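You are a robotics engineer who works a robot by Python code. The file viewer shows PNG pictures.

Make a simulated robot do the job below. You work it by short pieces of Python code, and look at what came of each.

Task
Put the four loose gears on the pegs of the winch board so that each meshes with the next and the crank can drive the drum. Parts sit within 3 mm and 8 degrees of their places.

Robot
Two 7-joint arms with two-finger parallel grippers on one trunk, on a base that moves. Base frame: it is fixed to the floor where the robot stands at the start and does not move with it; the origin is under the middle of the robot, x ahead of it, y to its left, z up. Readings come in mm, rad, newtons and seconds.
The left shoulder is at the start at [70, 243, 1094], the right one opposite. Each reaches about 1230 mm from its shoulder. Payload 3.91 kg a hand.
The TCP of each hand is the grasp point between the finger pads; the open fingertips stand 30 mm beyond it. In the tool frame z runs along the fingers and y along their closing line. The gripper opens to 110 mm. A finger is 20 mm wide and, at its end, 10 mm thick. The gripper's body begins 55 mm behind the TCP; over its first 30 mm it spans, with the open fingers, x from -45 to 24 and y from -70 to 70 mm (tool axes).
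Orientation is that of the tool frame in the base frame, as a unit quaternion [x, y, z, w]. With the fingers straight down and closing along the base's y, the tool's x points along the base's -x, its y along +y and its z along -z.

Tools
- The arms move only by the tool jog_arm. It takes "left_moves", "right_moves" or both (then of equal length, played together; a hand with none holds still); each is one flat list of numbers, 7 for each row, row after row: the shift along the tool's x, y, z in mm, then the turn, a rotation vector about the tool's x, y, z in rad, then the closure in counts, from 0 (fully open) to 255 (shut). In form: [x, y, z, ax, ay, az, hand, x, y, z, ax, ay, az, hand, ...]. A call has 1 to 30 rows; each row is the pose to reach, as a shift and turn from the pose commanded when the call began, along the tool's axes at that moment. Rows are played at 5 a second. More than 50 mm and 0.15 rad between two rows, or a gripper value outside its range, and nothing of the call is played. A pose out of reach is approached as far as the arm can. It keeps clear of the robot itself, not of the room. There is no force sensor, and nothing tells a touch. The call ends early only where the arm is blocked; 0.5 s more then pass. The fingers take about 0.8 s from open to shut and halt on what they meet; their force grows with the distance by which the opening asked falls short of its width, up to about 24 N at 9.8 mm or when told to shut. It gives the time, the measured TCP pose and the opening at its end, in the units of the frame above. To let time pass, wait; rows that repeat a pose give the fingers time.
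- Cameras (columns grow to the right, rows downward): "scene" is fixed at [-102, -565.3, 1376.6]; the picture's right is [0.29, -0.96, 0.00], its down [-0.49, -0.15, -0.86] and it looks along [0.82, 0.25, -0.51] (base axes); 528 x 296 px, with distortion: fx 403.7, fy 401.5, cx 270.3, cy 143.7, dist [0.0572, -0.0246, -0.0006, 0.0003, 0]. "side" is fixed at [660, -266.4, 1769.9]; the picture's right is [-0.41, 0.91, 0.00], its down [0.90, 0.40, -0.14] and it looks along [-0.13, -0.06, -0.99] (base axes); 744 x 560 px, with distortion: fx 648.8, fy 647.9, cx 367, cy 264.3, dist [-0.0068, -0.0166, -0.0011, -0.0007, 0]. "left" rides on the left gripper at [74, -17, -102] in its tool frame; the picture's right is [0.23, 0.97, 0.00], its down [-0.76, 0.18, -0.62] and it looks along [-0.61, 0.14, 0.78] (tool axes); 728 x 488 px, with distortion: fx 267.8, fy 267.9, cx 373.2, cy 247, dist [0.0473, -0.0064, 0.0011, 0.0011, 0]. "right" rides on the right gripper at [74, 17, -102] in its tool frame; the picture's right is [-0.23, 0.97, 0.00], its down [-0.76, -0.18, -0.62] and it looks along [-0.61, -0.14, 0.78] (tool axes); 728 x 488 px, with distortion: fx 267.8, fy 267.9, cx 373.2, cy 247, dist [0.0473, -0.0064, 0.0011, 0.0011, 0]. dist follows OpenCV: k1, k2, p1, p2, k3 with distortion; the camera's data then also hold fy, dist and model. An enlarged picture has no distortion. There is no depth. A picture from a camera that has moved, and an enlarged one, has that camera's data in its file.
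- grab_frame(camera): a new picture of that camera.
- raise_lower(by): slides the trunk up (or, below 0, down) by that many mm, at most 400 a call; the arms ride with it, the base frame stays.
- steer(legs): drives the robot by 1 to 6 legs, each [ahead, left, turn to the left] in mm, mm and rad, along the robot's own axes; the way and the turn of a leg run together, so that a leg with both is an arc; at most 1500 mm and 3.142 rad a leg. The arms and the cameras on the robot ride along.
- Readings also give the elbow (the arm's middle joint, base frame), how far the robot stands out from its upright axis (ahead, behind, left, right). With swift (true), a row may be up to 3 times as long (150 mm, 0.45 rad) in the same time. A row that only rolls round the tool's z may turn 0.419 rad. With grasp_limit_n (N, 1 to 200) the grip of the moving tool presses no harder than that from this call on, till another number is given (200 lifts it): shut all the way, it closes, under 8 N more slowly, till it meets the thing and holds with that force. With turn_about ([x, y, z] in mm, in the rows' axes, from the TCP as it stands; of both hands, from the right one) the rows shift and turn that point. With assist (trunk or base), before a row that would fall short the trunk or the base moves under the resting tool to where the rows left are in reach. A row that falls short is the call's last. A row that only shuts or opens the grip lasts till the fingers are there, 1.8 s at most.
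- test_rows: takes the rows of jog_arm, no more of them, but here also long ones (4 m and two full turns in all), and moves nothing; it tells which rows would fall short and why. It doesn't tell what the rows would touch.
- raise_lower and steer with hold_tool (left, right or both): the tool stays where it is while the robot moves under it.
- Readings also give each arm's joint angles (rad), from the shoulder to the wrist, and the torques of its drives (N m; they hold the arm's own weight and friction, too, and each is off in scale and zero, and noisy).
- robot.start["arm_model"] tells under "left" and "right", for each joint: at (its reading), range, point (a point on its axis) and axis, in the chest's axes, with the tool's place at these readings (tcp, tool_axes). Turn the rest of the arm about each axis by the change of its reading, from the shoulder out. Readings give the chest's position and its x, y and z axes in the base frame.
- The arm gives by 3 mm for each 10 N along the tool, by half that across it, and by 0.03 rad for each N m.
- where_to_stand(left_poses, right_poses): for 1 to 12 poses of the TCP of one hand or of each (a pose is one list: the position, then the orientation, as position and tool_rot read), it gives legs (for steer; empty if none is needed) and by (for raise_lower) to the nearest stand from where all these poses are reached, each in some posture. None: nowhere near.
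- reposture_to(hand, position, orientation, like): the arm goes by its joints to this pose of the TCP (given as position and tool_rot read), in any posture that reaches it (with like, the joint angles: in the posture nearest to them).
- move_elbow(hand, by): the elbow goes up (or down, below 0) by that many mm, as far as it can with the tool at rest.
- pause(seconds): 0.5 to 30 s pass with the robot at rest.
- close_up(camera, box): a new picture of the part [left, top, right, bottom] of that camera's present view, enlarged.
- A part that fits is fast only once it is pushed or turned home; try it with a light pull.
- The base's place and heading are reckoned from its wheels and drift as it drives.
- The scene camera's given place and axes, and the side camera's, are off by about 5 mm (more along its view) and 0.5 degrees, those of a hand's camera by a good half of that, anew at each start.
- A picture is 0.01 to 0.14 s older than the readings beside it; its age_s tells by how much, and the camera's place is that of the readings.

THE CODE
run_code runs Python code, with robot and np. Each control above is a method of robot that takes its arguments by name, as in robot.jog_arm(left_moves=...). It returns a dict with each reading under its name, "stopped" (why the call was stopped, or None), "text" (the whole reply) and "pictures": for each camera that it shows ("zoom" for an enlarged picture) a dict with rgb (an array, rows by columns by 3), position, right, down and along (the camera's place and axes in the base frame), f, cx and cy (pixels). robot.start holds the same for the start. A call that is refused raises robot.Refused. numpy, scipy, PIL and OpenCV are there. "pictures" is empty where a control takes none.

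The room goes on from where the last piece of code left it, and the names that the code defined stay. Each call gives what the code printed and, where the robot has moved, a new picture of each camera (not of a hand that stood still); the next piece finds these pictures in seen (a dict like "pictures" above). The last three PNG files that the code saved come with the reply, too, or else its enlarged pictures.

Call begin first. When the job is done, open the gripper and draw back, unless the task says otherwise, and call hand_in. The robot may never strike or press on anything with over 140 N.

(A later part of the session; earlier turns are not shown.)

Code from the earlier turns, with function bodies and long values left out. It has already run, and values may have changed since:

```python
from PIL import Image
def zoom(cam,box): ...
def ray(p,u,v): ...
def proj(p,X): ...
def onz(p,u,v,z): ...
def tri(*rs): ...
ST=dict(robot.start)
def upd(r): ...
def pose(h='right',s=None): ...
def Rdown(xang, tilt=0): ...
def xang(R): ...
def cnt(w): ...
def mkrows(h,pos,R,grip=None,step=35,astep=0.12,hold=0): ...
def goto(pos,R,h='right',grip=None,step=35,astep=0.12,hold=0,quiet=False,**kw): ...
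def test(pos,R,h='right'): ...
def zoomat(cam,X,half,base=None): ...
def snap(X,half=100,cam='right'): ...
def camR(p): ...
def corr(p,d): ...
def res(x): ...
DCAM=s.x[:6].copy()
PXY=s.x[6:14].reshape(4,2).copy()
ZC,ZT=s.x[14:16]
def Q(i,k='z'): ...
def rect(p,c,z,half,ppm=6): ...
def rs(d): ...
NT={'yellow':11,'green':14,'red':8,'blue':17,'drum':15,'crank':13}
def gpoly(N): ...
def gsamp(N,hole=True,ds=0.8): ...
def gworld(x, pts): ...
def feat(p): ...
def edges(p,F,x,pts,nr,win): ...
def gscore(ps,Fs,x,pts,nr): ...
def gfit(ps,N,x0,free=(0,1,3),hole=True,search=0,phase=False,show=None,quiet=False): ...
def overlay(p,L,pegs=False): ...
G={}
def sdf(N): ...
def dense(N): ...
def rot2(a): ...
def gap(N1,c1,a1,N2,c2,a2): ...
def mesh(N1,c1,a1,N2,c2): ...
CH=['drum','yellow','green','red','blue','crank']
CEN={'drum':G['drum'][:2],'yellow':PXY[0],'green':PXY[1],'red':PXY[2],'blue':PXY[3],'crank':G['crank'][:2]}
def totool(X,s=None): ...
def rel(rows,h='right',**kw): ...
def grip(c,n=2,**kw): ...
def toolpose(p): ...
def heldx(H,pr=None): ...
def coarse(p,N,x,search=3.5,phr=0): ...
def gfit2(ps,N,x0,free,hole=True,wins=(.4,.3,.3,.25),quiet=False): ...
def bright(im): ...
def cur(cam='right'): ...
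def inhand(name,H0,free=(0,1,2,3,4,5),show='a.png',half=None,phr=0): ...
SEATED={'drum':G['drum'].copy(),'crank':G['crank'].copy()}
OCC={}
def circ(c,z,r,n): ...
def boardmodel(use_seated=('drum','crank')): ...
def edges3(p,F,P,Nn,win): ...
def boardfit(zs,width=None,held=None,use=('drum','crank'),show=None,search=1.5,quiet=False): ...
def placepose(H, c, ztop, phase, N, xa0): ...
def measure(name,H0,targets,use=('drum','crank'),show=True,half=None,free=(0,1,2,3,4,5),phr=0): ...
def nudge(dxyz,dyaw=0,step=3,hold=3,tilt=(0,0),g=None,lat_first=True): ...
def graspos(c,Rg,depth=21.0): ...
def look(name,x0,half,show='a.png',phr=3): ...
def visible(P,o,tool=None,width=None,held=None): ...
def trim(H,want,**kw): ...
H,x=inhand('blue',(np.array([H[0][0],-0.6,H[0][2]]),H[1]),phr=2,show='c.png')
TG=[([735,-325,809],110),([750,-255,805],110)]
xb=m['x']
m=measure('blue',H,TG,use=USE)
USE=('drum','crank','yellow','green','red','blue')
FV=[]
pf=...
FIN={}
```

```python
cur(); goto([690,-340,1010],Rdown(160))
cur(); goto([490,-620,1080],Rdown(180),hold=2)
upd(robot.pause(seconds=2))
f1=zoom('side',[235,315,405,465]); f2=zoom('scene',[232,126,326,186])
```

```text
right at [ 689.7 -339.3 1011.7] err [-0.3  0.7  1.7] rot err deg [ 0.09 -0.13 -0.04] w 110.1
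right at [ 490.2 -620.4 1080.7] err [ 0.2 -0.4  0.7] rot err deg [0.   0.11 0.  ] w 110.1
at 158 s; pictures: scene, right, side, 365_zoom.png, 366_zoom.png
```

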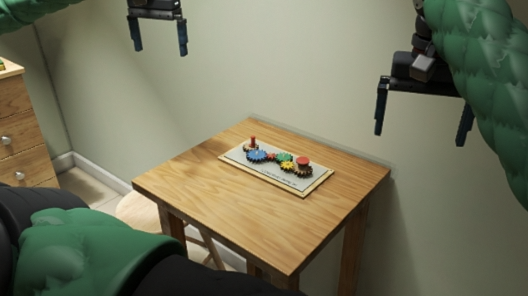

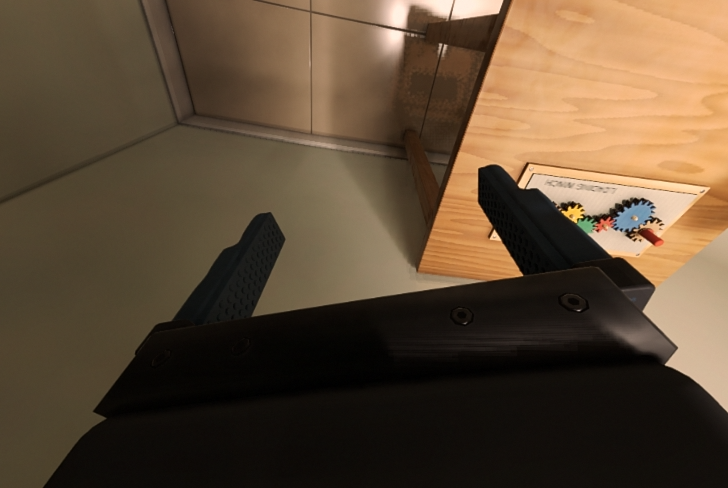

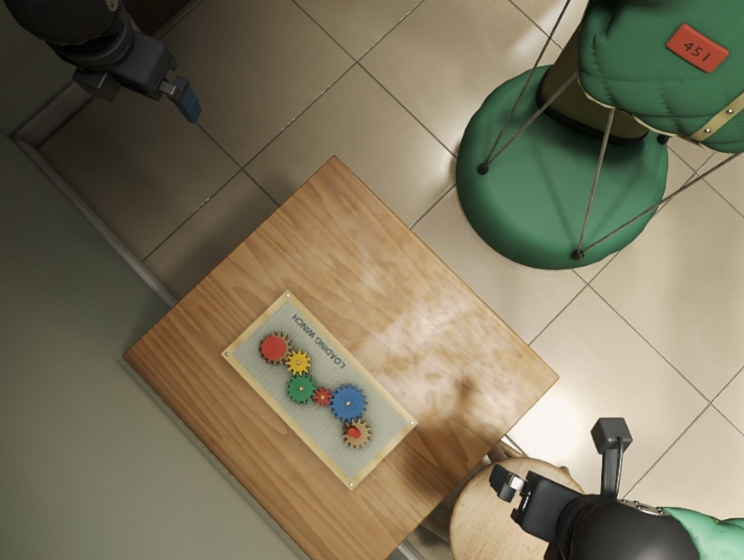

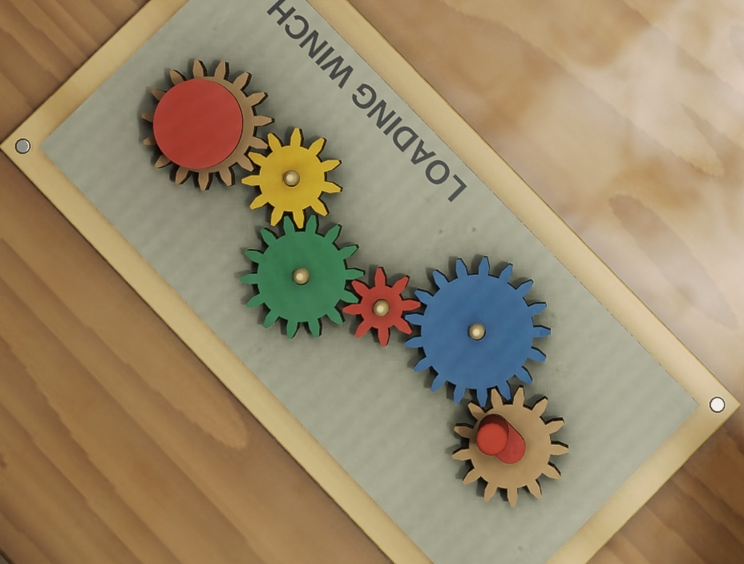

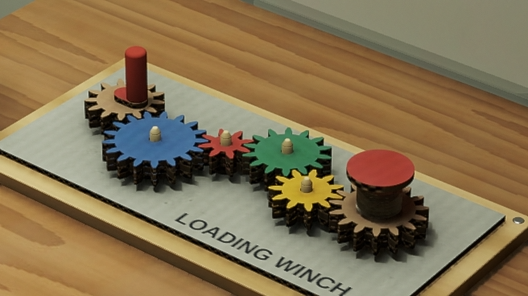

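Request:
hand_in()

```text
Handed in.
```

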